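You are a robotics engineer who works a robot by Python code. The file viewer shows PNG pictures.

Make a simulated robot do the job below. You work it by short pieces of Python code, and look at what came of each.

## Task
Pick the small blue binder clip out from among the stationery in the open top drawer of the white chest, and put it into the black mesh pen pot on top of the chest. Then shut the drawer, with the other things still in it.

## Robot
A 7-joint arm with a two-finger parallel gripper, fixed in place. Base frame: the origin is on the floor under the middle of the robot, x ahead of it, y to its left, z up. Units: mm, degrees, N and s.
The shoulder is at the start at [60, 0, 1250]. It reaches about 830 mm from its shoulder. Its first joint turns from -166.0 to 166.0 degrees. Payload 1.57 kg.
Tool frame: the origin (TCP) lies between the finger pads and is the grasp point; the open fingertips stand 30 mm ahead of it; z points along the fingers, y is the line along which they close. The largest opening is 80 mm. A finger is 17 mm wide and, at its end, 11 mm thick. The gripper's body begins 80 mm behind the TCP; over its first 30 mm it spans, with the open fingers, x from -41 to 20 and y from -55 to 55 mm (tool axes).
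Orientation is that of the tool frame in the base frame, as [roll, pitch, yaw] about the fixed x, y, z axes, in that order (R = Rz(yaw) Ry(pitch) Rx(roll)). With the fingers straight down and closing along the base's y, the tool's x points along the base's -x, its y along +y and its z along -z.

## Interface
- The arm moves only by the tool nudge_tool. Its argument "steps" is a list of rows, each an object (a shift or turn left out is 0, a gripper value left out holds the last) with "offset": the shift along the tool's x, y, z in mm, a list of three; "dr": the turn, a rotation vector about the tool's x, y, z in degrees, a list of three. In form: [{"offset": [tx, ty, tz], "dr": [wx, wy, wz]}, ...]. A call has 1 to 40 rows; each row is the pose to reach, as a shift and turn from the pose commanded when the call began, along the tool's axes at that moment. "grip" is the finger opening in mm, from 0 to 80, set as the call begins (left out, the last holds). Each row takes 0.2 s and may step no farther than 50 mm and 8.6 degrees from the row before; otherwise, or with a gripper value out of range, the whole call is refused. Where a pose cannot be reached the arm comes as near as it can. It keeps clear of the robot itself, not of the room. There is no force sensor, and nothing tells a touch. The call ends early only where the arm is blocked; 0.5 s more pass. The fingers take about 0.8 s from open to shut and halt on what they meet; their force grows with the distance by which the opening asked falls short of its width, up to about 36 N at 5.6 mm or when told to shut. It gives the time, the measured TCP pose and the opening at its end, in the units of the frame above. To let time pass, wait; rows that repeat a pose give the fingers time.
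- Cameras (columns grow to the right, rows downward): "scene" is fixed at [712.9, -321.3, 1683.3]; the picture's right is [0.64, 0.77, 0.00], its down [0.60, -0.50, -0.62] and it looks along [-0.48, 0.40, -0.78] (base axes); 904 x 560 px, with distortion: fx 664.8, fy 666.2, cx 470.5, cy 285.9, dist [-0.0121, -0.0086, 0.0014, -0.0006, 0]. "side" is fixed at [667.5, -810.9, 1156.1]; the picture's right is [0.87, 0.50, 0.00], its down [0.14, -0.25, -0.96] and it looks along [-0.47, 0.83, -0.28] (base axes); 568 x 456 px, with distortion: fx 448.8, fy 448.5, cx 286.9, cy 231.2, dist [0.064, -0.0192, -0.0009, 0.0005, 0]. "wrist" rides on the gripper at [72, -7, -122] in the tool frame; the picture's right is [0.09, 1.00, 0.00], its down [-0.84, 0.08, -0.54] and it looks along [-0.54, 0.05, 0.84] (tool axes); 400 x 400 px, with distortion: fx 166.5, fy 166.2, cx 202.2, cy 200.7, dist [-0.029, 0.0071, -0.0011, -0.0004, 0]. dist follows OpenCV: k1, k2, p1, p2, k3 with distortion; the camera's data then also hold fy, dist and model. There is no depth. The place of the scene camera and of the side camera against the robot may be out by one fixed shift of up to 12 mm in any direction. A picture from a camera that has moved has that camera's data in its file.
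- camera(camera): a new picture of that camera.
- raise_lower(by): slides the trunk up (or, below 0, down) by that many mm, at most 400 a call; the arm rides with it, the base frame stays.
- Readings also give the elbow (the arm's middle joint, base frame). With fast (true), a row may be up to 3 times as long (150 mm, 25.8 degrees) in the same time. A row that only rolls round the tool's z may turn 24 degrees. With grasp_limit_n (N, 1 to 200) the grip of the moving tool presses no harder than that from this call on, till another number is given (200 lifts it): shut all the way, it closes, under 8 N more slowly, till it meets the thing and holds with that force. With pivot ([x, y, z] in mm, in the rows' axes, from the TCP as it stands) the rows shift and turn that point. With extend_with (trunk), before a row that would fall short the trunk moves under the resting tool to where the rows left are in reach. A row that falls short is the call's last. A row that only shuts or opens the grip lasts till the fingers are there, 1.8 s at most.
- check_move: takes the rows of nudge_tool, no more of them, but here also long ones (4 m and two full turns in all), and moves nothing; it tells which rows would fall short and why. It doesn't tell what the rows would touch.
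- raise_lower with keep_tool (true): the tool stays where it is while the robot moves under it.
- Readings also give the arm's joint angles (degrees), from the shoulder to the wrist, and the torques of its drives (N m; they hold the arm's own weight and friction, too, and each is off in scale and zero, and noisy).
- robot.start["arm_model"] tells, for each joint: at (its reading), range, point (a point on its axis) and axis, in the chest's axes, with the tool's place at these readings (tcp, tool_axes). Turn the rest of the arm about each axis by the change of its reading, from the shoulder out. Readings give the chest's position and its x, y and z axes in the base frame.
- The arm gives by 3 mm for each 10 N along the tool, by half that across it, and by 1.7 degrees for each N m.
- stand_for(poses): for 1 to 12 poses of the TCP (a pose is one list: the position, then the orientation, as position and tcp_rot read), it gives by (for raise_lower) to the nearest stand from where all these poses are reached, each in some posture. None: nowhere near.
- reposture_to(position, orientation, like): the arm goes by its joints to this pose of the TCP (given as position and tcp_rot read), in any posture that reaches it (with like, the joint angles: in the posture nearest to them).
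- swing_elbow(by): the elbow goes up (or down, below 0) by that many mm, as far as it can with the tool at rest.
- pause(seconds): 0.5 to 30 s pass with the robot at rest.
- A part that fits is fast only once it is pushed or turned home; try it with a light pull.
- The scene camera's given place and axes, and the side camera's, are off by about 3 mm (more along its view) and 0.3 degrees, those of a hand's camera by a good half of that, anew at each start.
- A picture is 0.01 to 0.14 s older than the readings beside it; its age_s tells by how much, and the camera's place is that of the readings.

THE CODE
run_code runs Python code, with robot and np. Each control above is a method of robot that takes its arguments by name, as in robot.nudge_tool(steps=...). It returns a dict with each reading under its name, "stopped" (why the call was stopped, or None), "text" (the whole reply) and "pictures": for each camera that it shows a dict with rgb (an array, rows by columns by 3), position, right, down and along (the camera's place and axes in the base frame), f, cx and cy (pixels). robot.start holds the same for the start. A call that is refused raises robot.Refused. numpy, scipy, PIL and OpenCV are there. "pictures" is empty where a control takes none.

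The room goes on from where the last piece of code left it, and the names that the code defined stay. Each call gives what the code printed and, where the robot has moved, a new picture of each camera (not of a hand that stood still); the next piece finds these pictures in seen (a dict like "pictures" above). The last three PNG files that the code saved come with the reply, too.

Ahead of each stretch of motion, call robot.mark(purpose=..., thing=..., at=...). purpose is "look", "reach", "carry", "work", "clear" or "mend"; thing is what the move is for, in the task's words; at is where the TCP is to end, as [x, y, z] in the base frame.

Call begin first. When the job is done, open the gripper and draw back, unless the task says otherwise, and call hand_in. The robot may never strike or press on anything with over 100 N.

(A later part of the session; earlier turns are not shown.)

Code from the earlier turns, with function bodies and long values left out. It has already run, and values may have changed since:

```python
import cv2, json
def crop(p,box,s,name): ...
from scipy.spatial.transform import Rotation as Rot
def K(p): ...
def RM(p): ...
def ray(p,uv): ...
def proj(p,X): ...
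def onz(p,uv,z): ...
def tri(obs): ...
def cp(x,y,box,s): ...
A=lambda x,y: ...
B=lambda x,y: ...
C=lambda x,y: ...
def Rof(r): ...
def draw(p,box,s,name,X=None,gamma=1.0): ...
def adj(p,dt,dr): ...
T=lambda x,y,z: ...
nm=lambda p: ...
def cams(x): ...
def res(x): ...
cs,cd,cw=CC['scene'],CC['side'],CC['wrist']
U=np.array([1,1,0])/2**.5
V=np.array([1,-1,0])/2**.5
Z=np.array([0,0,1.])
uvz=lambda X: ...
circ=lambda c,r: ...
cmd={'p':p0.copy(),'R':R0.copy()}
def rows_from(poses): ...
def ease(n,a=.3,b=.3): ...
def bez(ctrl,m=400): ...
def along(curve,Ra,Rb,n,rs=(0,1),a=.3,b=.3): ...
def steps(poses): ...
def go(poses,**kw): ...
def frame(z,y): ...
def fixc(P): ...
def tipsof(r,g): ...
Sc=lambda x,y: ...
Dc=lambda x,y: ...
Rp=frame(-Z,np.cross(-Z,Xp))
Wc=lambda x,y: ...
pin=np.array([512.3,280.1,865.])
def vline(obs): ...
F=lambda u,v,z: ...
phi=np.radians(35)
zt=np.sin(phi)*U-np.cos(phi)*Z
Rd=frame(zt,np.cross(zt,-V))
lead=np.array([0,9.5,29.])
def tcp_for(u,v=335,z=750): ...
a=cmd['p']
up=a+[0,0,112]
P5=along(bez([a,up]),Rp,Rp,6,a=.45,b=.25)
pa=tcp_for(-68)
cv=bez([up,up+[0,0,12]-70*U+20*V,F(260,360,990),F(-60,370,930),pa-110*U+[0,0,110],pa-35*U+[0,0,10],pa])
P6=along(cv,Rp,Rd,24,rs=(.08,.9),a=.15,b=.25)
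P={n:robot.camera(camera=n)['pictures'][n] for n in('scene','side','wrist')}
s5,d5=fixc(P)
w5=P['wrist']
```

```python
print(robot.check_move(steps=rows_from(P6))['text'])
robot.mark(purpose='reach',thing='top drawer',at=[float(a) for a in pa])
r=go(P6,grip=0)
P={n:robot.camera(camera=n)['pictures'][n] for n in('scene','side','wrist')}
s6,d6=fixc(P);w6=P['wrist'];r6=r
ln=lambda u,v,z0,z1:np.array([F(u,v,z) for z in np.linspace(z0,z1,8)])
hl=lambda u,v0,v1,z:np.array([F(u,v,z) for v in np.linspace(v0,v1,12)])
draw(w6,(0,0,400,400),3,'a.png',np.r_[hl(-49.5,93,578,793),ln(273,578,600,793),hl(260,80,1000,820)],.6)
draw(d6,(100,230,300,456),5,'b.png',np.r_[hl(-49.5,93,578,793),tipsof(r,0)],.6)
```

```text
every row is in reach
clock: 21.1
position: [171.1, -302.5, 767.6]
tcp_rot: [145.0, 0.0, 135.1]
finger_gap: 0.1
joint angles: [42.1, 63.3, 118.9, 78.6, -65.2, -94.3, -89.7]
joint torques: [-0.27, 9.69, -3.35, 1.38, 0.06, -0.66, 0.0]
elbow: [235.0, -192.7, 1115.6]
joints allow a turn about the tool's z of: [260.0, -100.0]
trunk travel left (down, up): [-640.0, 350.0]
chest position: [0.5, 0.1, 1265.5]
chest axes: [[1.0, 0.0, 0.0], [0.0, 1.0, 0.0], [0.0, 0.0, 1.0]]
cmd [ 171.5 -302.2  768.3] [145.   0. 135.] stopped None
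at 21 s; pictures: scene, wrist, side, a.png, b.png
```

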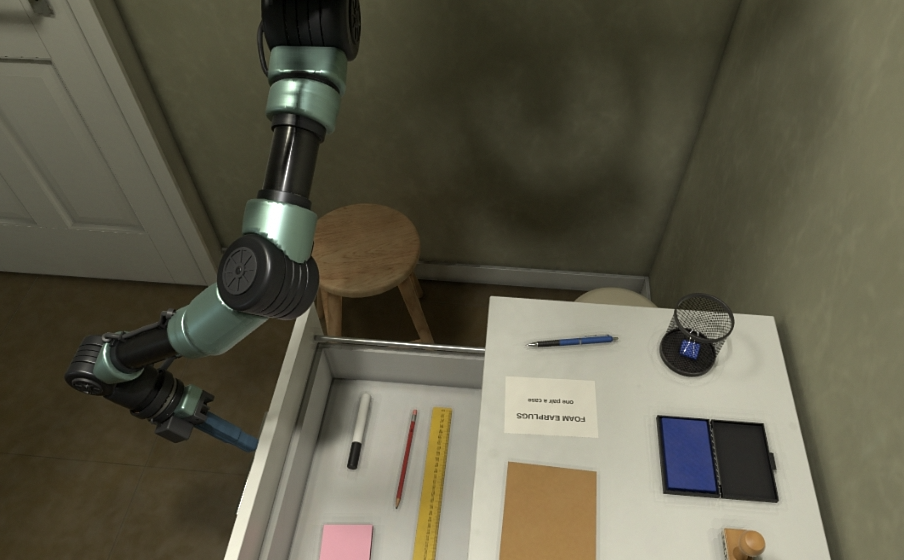

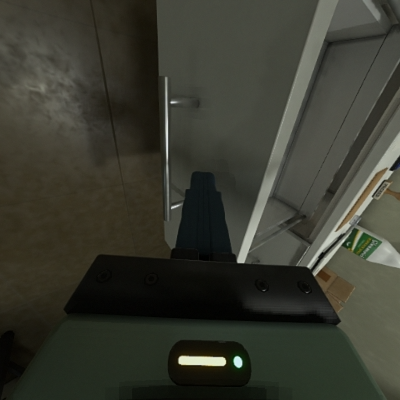

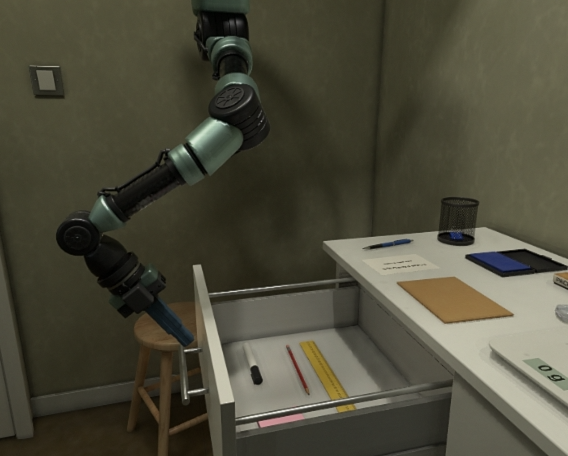

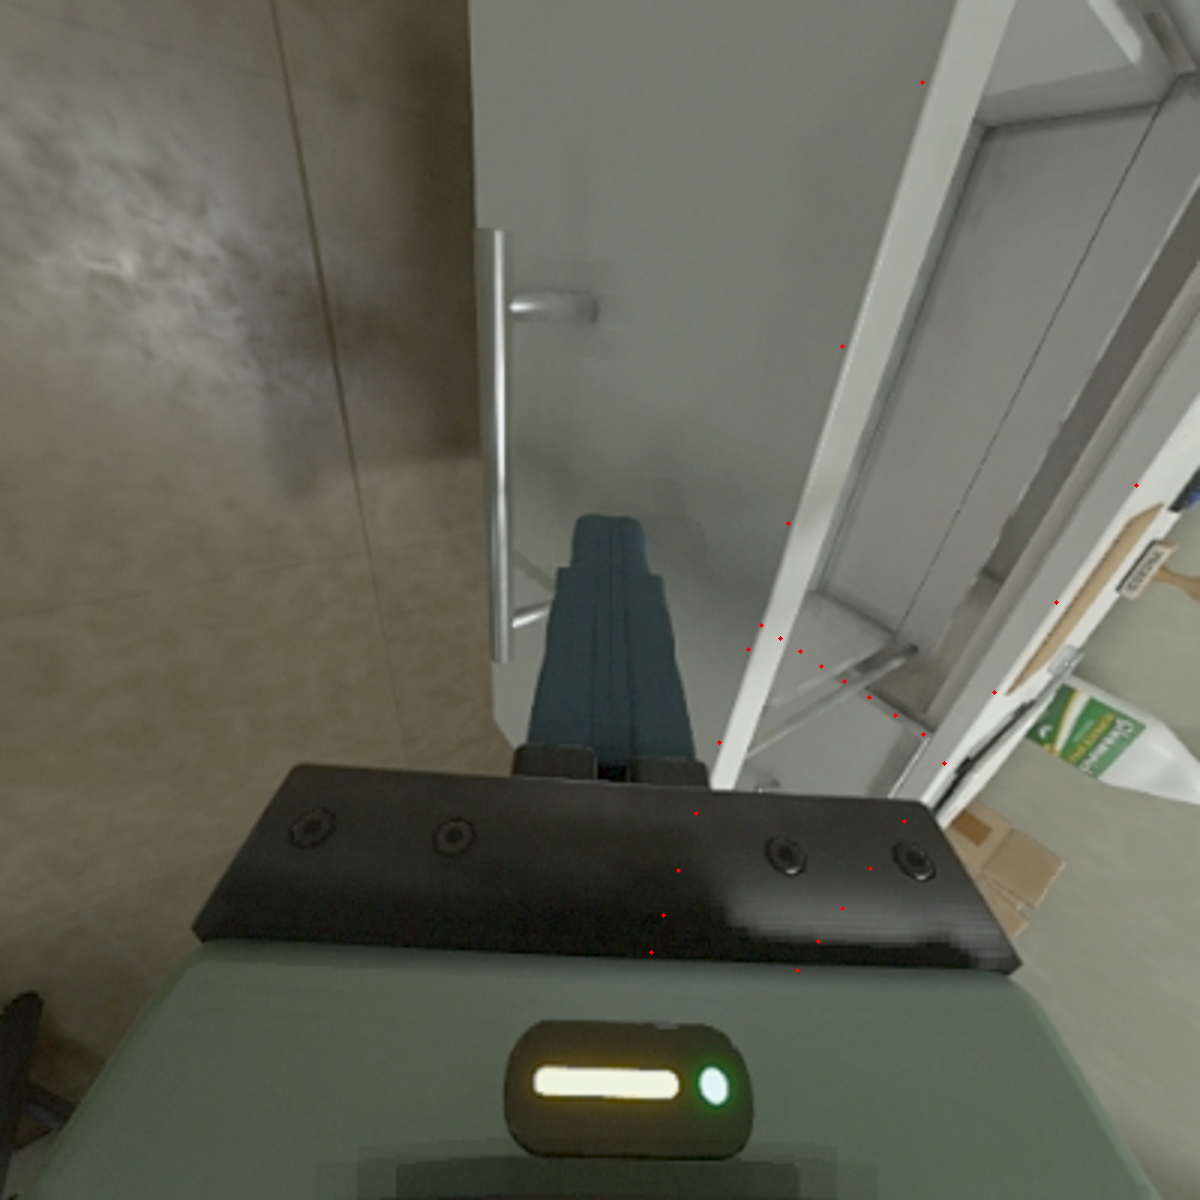

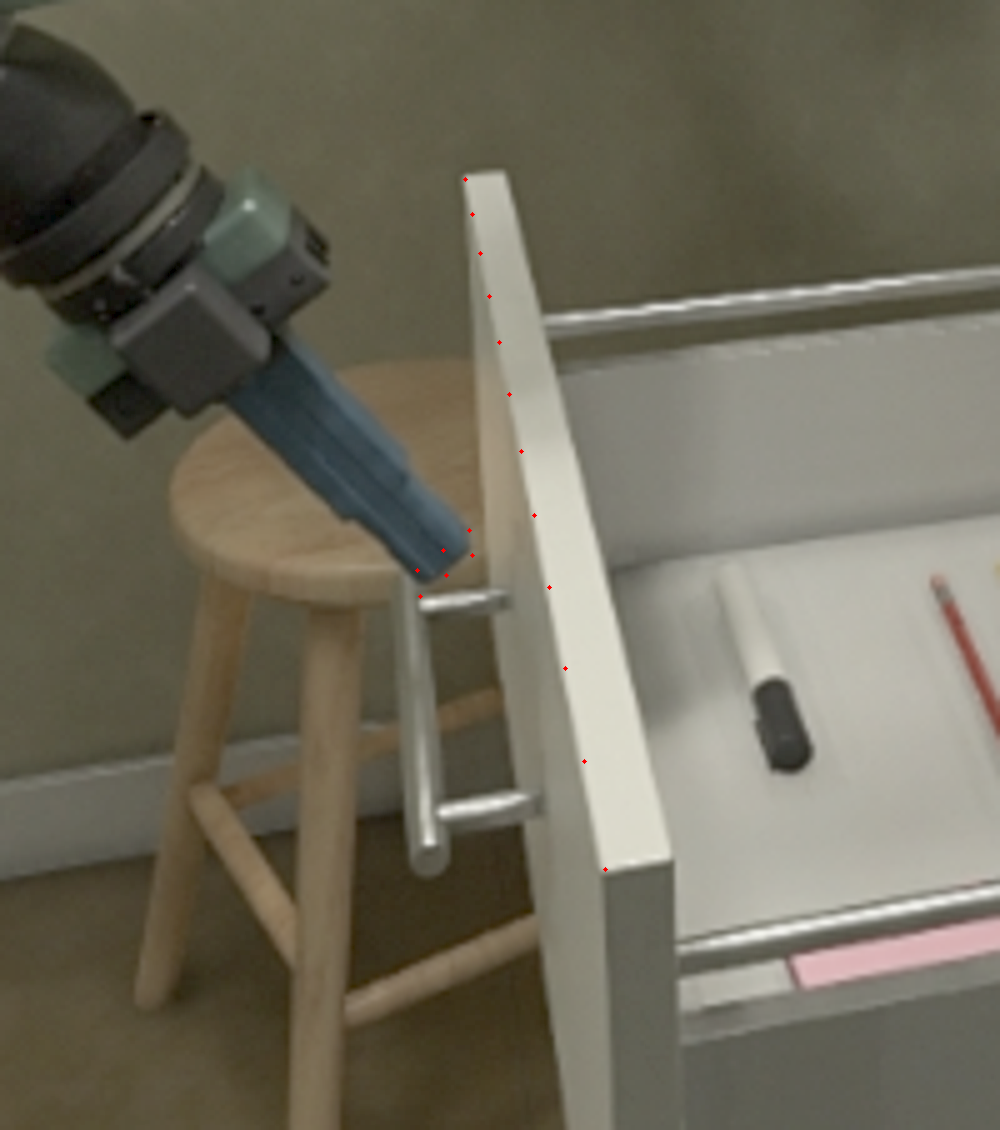

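```python
st=np.array([4,6,7,7,9,12,15,18]+[20]*9+[19,17,14,11,8,6,4,2],float);st*=336/st.sum()
P7=[(tcp_for(-68+s),Rd) for s in np.cumsum(st)]
print(robot.check_move(steps=rows_from(P7))['text'])
robot.mark(purpose='work',thing='top drawer',at=[float(a) for a in tcp_for(274)])
r=go(P7)
P={n:robot.camera(camera=n)['pictures'][n] for n in('scene','side','wrist')}
s7,d7=fixc(P);w7=P['wrist']
draw(w7,(0,0,400,400),3,'a.png',None,.6)
draw(d7,(290,225,520,456),5,'b.png',None,.6)
```

```text
every row is in reach
clock: 26.4
position: [409.0, -66.1, 769.1]
tcp_rot: [145.0, 0.0, 135.1]
finger_gap: 0.1
joint angles: [-19.5, 71.8, 135.2, 100.0, -37.9, -82.6, -62.4]
joint torques: [-0.4, 8.03, -3.23, 0.74, 0.42, -0.56, 0.02]
elbow: [330.5, 74.7, 1149.6]
joints allow a turn about the tool's z of: [240.0, -170.0]
trunk travel left (down, up): [-640.0, 350.0]
chest position: [-0.7, 1.5, 1262.5]
chest axes: [[1.0, 0.0, 0.0], [0.0, 1.0, 0.0], [0.0, 0.0, 1.0]]
cmd [409.1 -64.6 768.3] [145.   0. 135.] stopped None
at 26 s; pictures: scene, wrist, side, a.png, b.png
```

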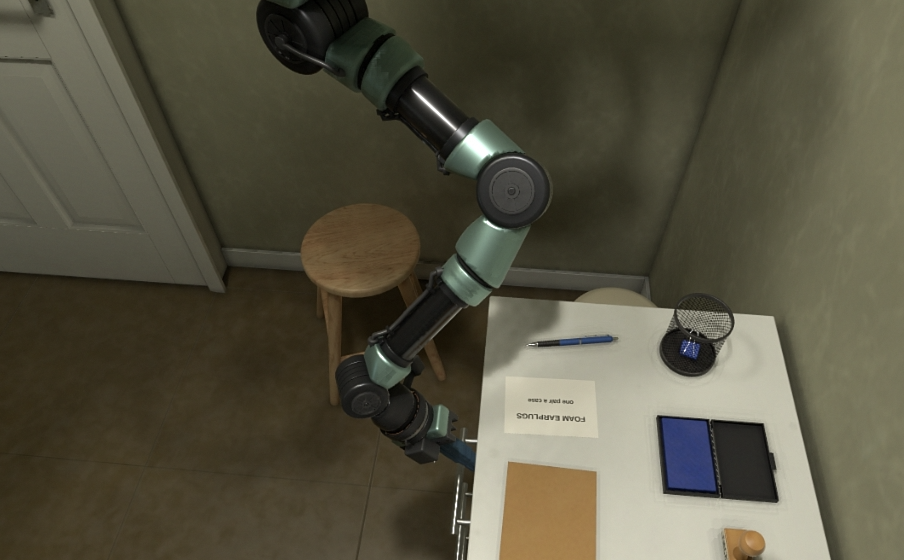

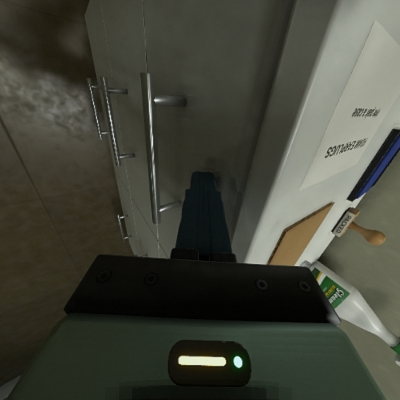

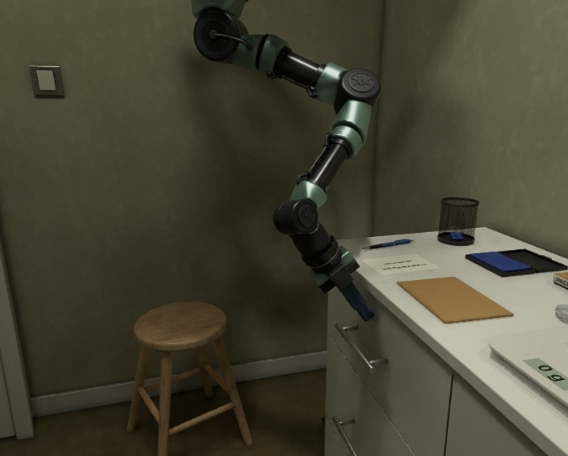

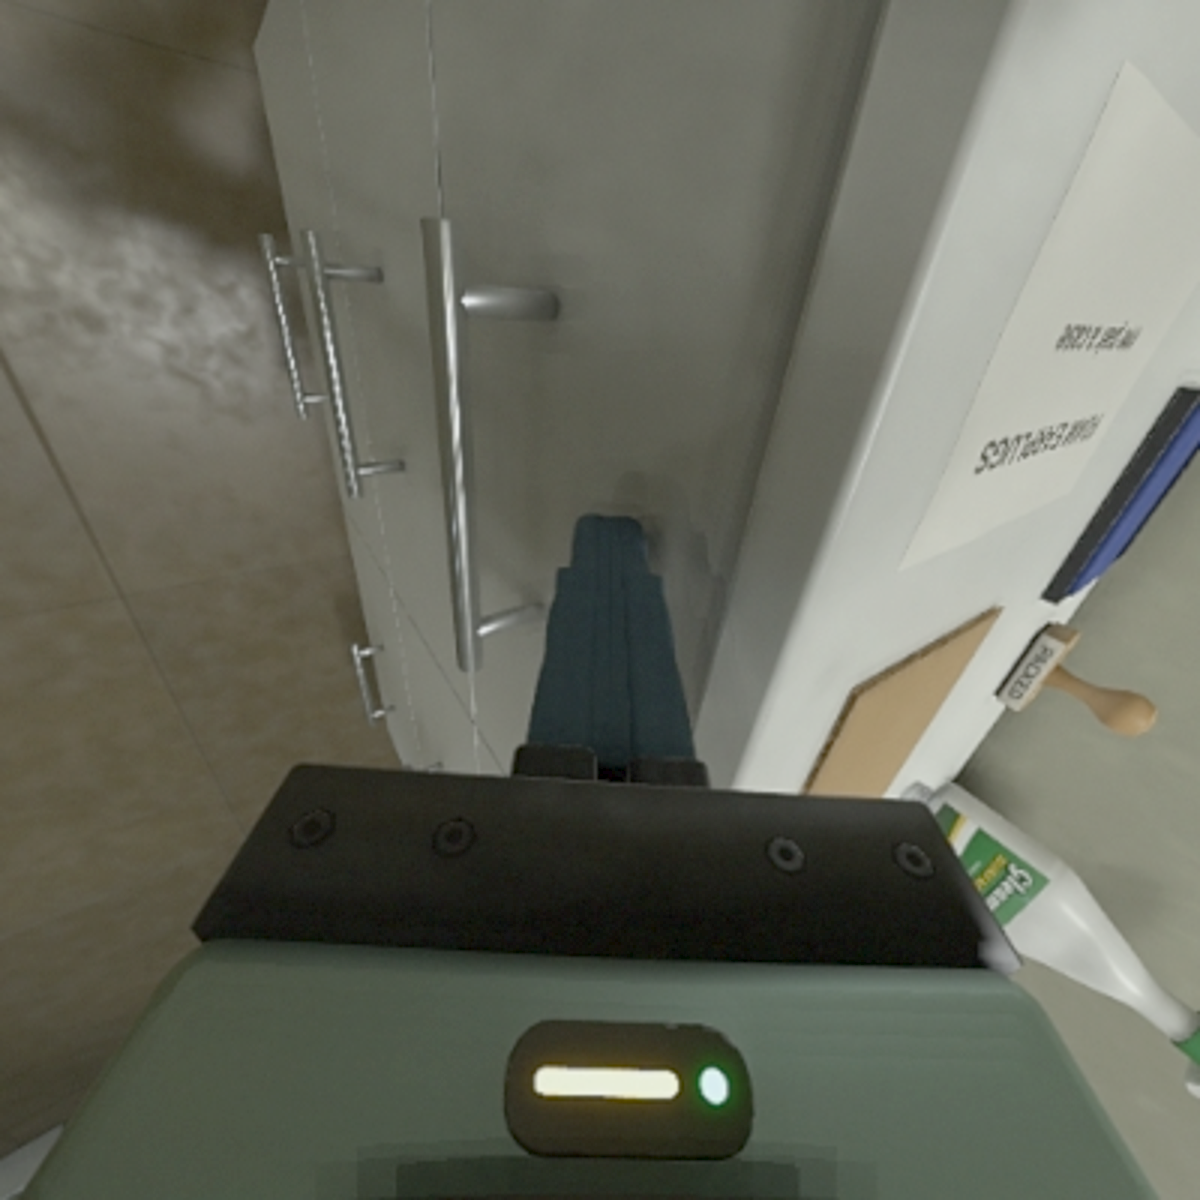

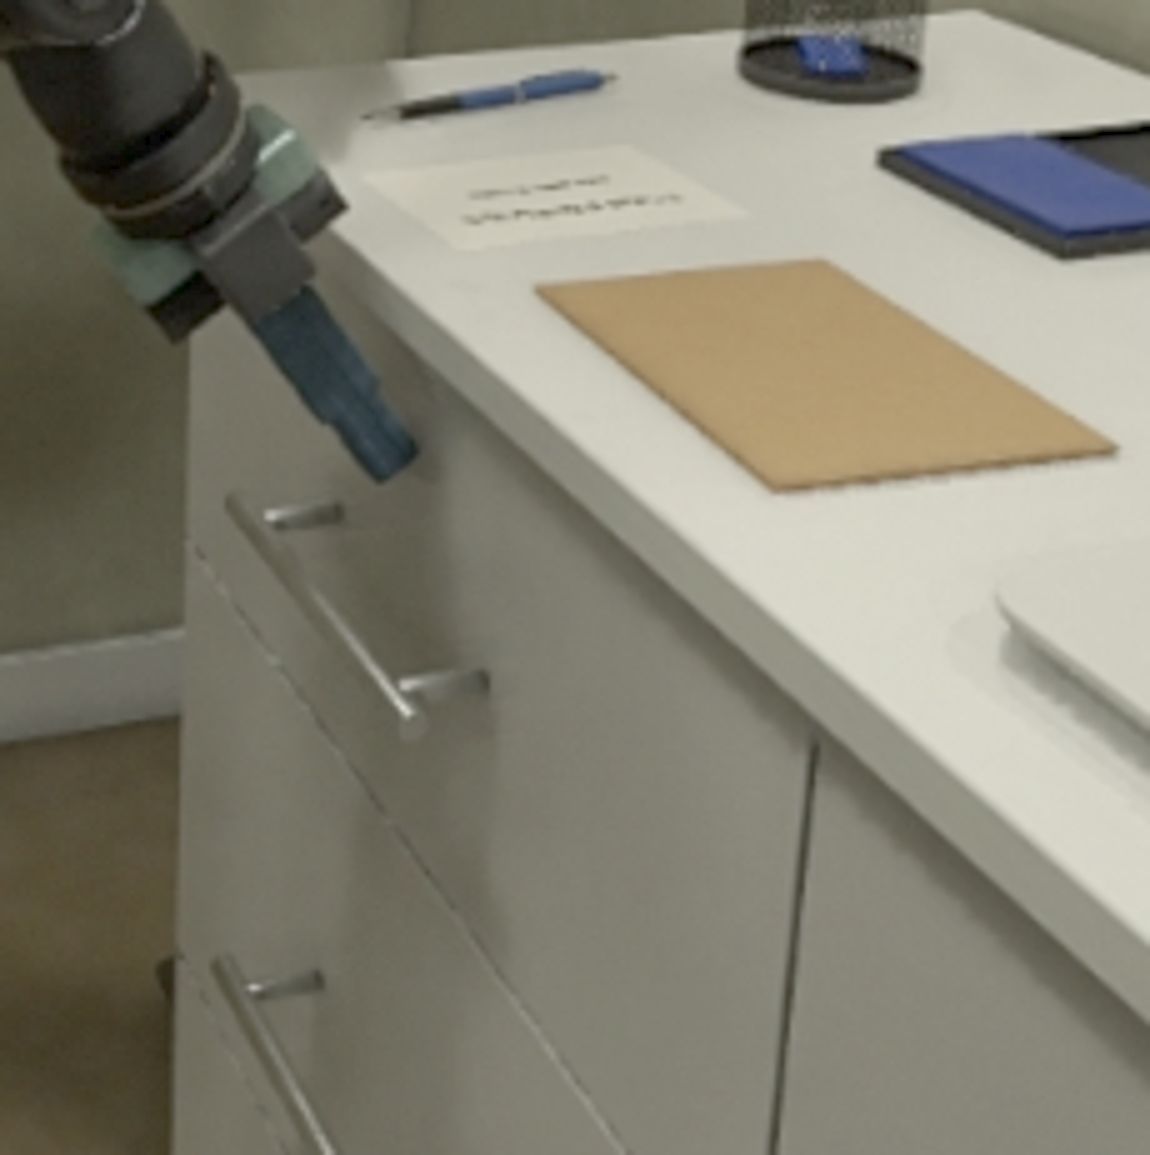

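```python
Wc=lambda x,y:(w7,cp(x,y,(0,0),3));Dc=lambda x,y:(d7,cp(x,y,(290,225),5))
for k,o in {'top far end':[Wc(436,220),Dc(235,500)],'top near end':[Wc(469,667),Dc(412,724)],'top post far foot':[Wc(556,305),Dc(340,513)],'top post near foot':[Wc(540,611),Dc(486,681)],
 'low far end':[Wc(309,231),Dc(224,965)],'low post foot':[Wc(381,274),Dc(322,980)]}.items():
    X,e=tri(o);print(k,uvz(X),e)
print('lead',uvz(np.array(r['position'])+Rof(r['tcp_rot'])@lead))
draw(d7,(425,355,480,456),10,'a.png',None,.7)
draw(s7,(435,420,495,560),8,'b.png',None,.7)
draw(w7,(130,0,260,250),5,'c.png',None,.5)
```

```text
top far end [230.  251.8 689.5] [1.1 1.1]
top near end [230.3 419.9 689.8] [0.6 0.6]
top post far foot [270.4 270.7 688.1] [0.1 0.1]
top post near foot [268.5 400.7 688.5] [0.9 0.9]
low far end [231.3 252.2 461. ] [0.9 0.9]
low post foot [270.3 271.  459.7] [0.8 0.8]
lead [266.9 335.9 750.8]
at 26 s; pictures: a.png, b.png, c.png
```

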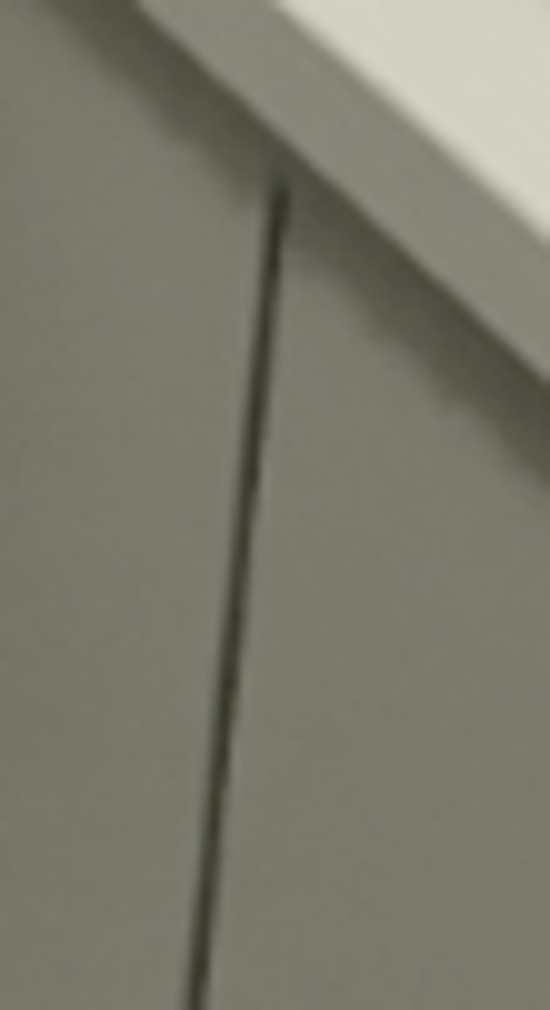

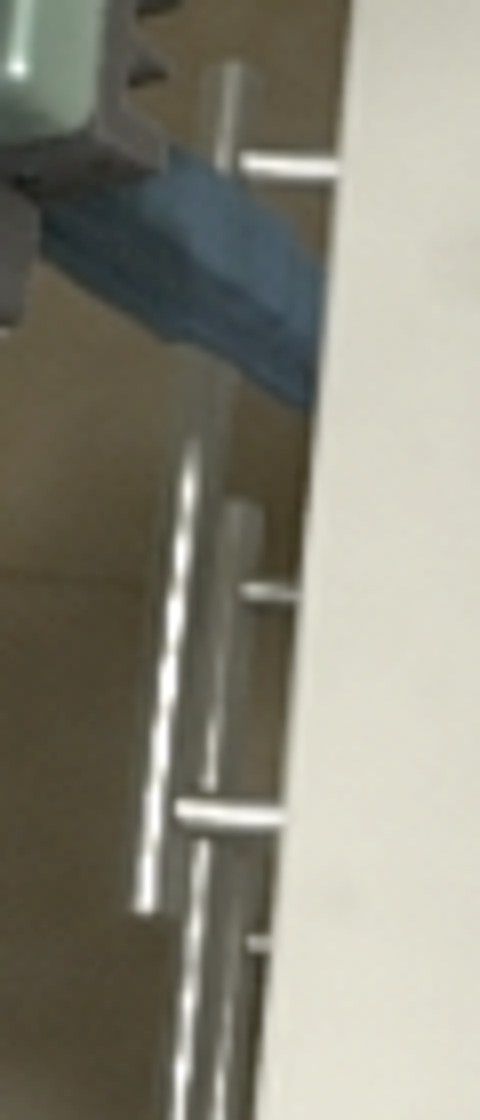

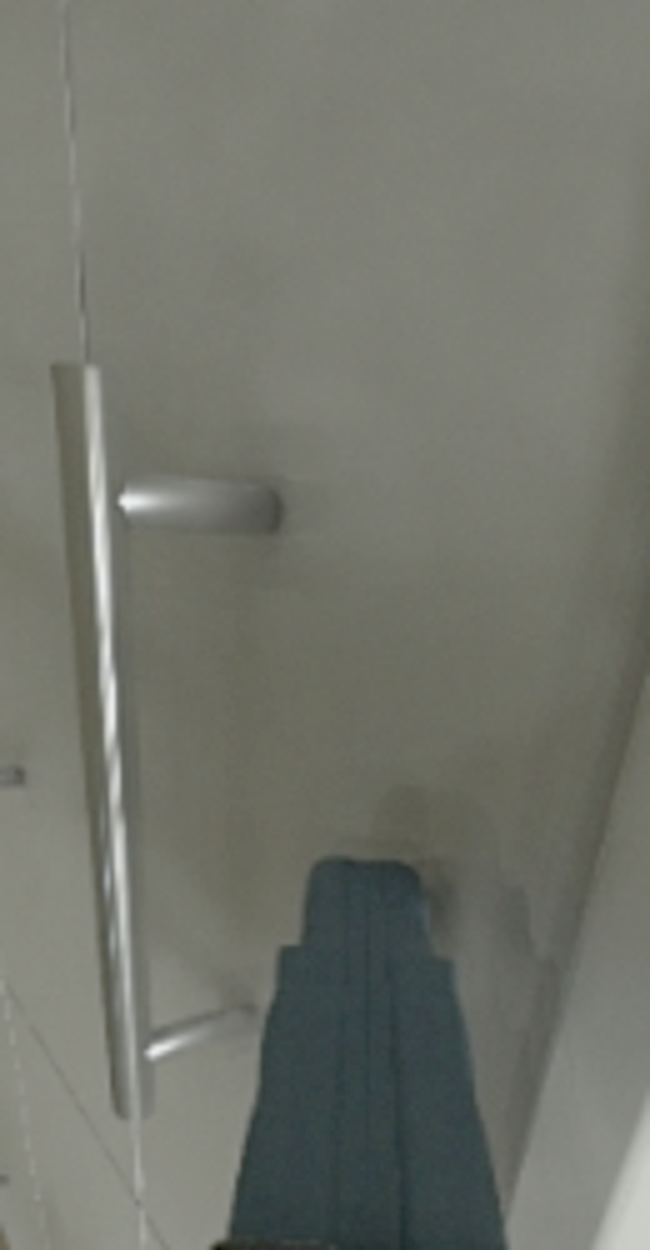

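```python
robot.mark(purpose='work',thing='top drawer',at=[float(a) for a in tcp_for(271.5)])
r=go([(tcp_for(270),Rd),(tcp_for(271.5),Rd)])
P={n:robot.camera(camera=n)['pictures'][n] for n in('scene','side','wrist')}
s8,d8=fixc(P);w8=P['wrist']
print('lead',uvz(np.array(r['position'])+Rof(r['tcp_rot'])@lead))
def shift(a,b,box):
    g=lambda p:cv2.cvtColor(p['rgb'],cv2.COLOR_RGB2GRAY).astype(np.float32)[box[1]:box[3],box[0]:box[2]]
    M=np.eye(2,3,dtype=np.float32);cc,M=cv2.findTransformECC(g(a),g(b),M,cv2.MOTION_TRANSLATION);return np.round(M[:,2],2).tolist(),round(cc,3)
print('top handle side',shift(d7,d8,(350,340,392,376)),'low handle',shift(d7,d8,(329,412,360,450)))
print('top handle scene',shift(s7,s8,(450,490,470,540)))
draw(d8,(425,355,480,456),10,'a.png',None,.7)
draw(w8,(130,0,260,250),5,'c.png',None,.5)
```

```text
clock: 27.0
position: [409.1, -66.0, 769.2]
tcp_rot: [145.2, 0.2, 135.2]
finger_gap: 0.1
joint angles: [-19.8, 71.9, 135.2, 100.1, -37.9, -82.3, -62.2]
joint torques: [-2.14, 10.67, -2.62, -0.32, 0.47, -1.13, 0.07]
elbow: [330.6, 70.7, 1151.7]
joints allow a turn about the tool's z of: [240.0, -170.0]
trunk travel left (down, up): [-640.0, 350.0]
chest position: [-1.0, 1.2, 1262.5]
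chest axes: [[1.0, 0.0, 0.0003], [0.0, 1.0, 0.0003], [-0.0003, -0.0003, 1.0]]
cmd [411.6 -62.2 768.3] [145.   0. 135.] stopped None
lead [267.  335.9 750.8]
top handle side ([0.0, -0.009999999776482582], 0.999) low handle ([-0.0, 0.019999999552965164], 0.995)
top handle scene ([0.009999999776482582, 0.009999999776482582], 1.0)
at 27 s; pictures: scene, wrist, side, a.png, c.png
```

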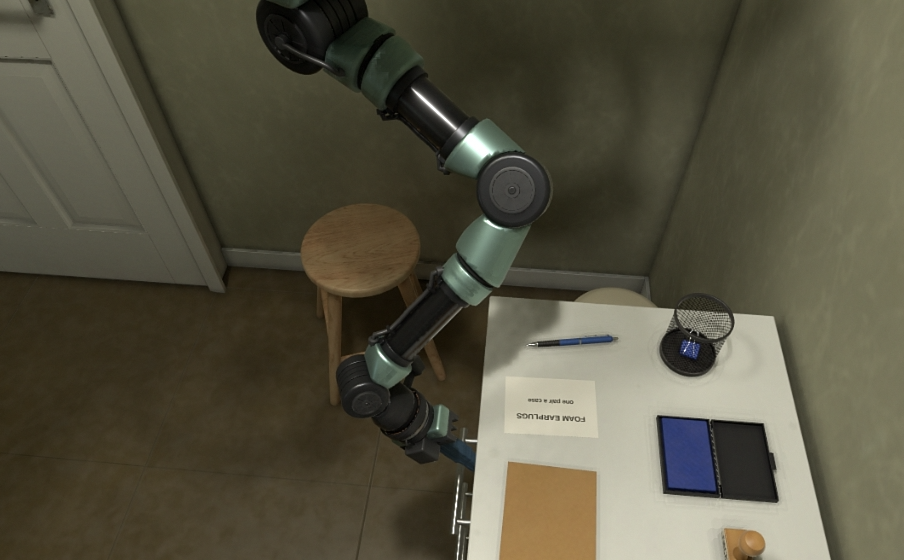

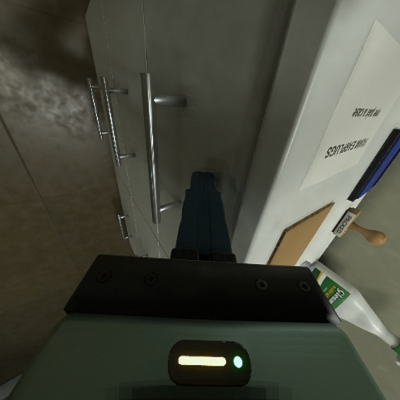

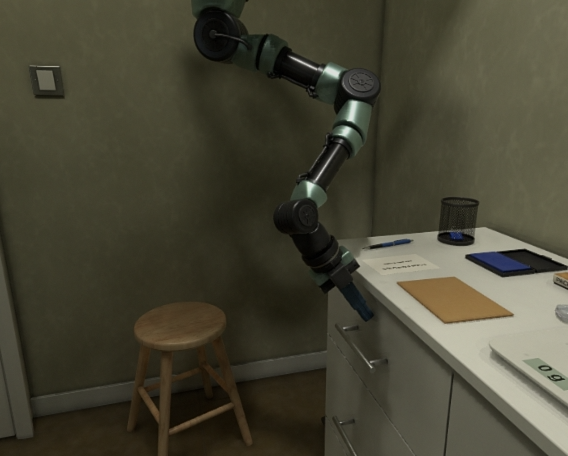

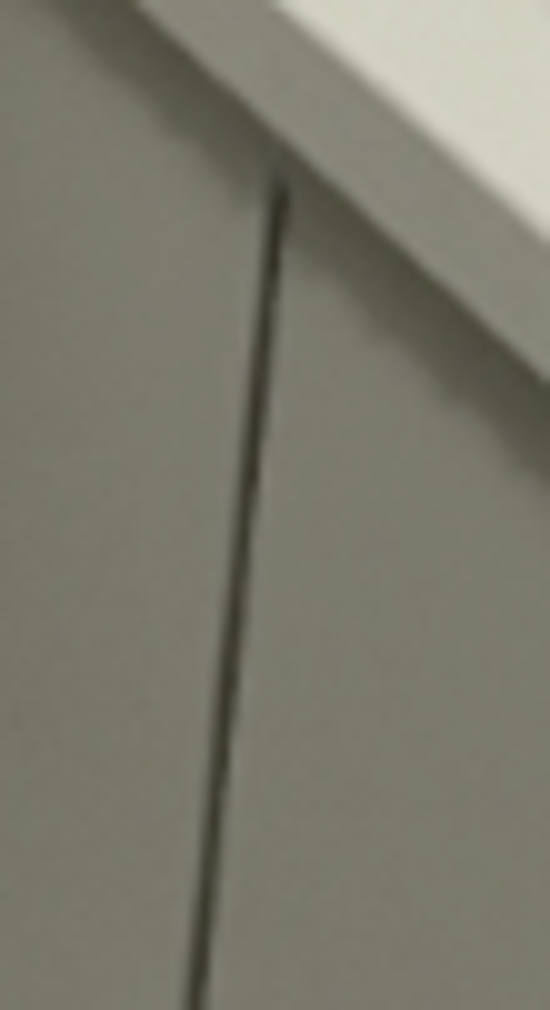

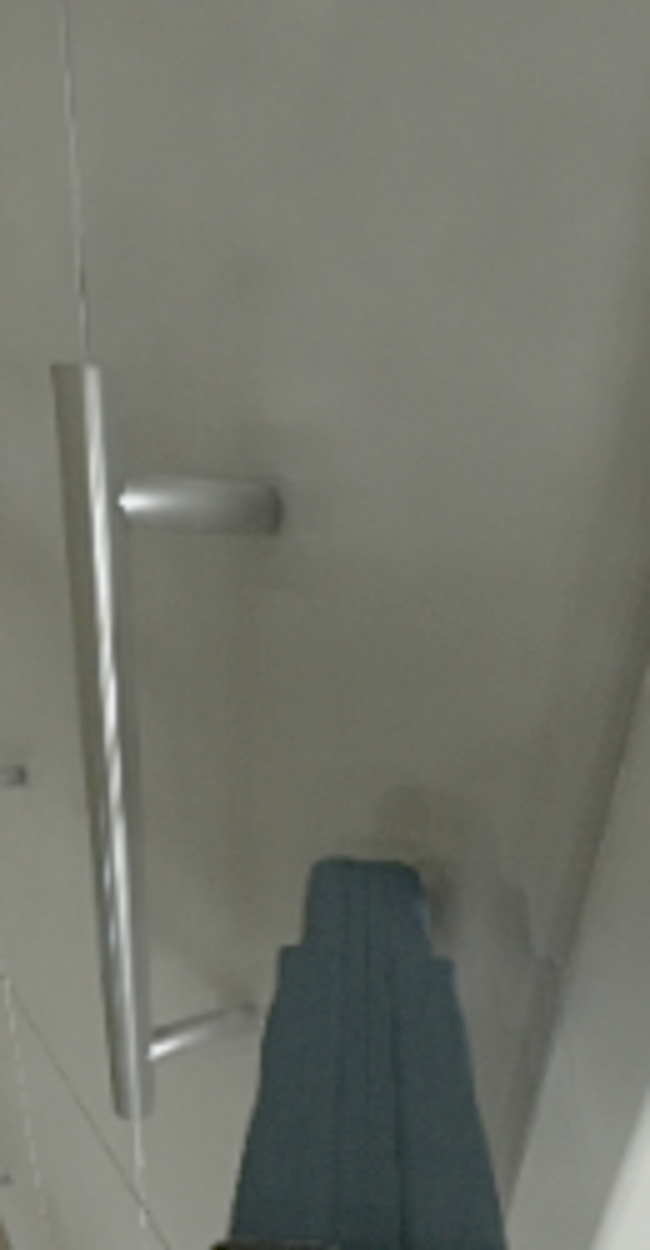

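```python
a=cmd['p'];b=a-45*U+20*Z;c=b-90*U+60*Z
robot.mark(purpose='clear',thing='top drawer',at=[float(x) for x in c])
r=go(along(bez([a,b]),Rd,Rd,3,a=.5,b=0))
r=go(along(bez([b,c]),Rd,Rd,5,a=.2,b=.5),grip=80)
P={n:robot.camera(camera=n)['pictures'][n] for n in('scene','side','wrist')}
s9,d9=fixc(P)
print('top handle side',shift(d8,d9,(362,350,392,376)),'scene',shift(s8,s9,(450,490,470,540)))
print('pot',shift(cs,s9,(668,290,740,335)),'pen',shift(cs,s9,(520,328,625,355)),'pad',shift(cs,s9,(650,410,785,505)))
draw(s9,(440,270,840,560),3,'a.png',None,.9)
```

```text
clock: 28.1
position: [380.2, -94.9, 787.7]
tcp_rot: [145.0, 0.3, 135.2]
finger_gap: 0.1
joint angles: [-16.7, 70.7, 132.0, 104.7, -39.2, -89.6, -65.5]
joint torques: [0.48, 7.91, -3.74, 1.36, 0.17, -0.61, -0.02]
elbow: [329.1, 56.8, 1140.2]
joints allow a turn about the tool's z of: [250.0, -170.0]
trunk travel left (down, up): [-640.0, 350.0]
chest position: [-0.7, 1.5, 1262.5]
chest axes: [[1.0, 0.0, 0.0], [0.0, 1.0, 0.0], [0.0, 0.0, 1.0]]
cmd [379.8 -94.  788.3] [145.   0. 135.] stopped None
clock: 29.5
position: [315.8, -159.2, 847.3]
tcp_rot: [145.0, 0.3, 135.2]
finger_gap: 80.2
joint angles: [-7.8, 67.8, 121.4, 114.0, -45.2, -106.8, -72.9]
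joint torques: [-0.57, 7.35, -3.49, 1.95, 0.27, -0.55, 0.0]
elbow: [335.4, 13.0, 1134.7]
joints allow a turn about the tool's z of: [260.0, -110.0]
trunk travel left (down, up): [-640.0, 350.0]
chest position: [-0.7, 1.5, 1262.5]
chest axes: [[1.0, 0.0, 0.0], [0.0, 1.0, 0.0], [0.0, 0.0, 1.0]]
cmd [ 316.1 -157.6  848.3] [145.   0. 135.] stopped None
top handle side ([-0.05000000074505806, -0.25999999046325684], 0.889) scene ([-0.0, -0.05999999865889549], 0.986)
pot ([0.6499999761581421, 0.17000000178813934], 0.99) pen ([2.069999933242798, -0.10000000149011612], 0.953) pad ([0.10000000149011612, 0.029999999329447746], 0.998)
at 30 s; pictures: scene, wrist, side, a.png
```

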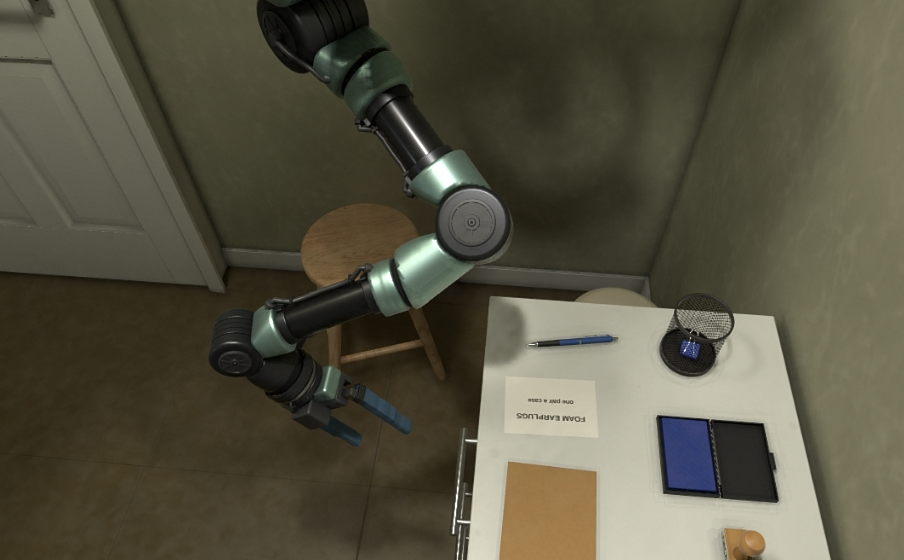

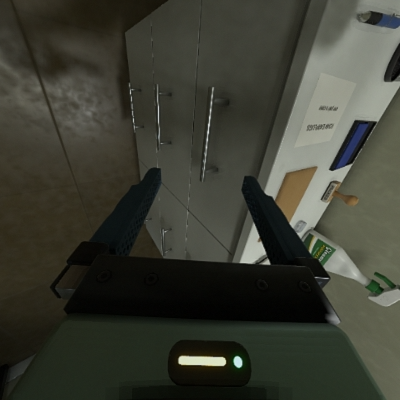

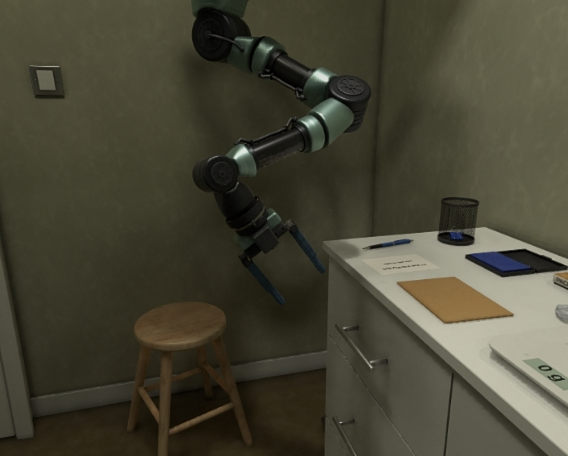

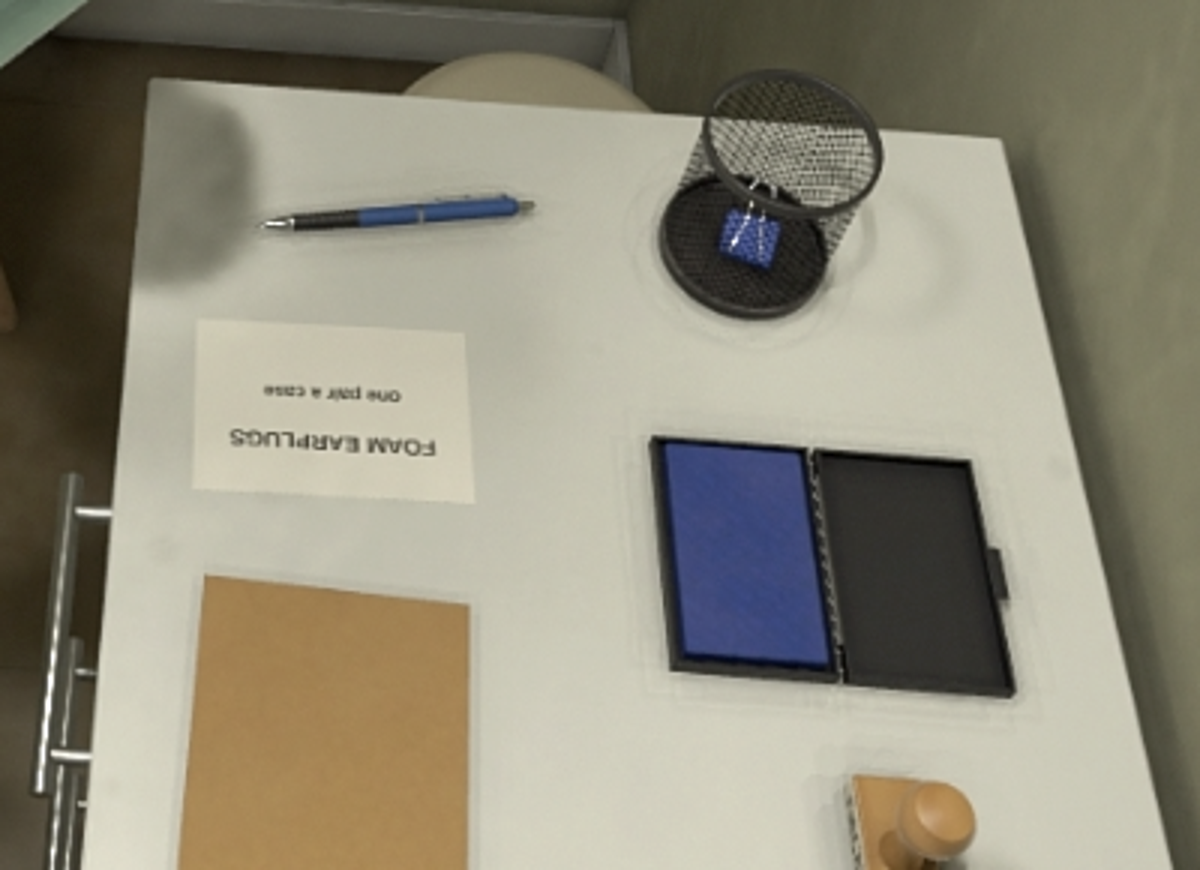

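Request:
hand_in()

```text
Handed in.
```

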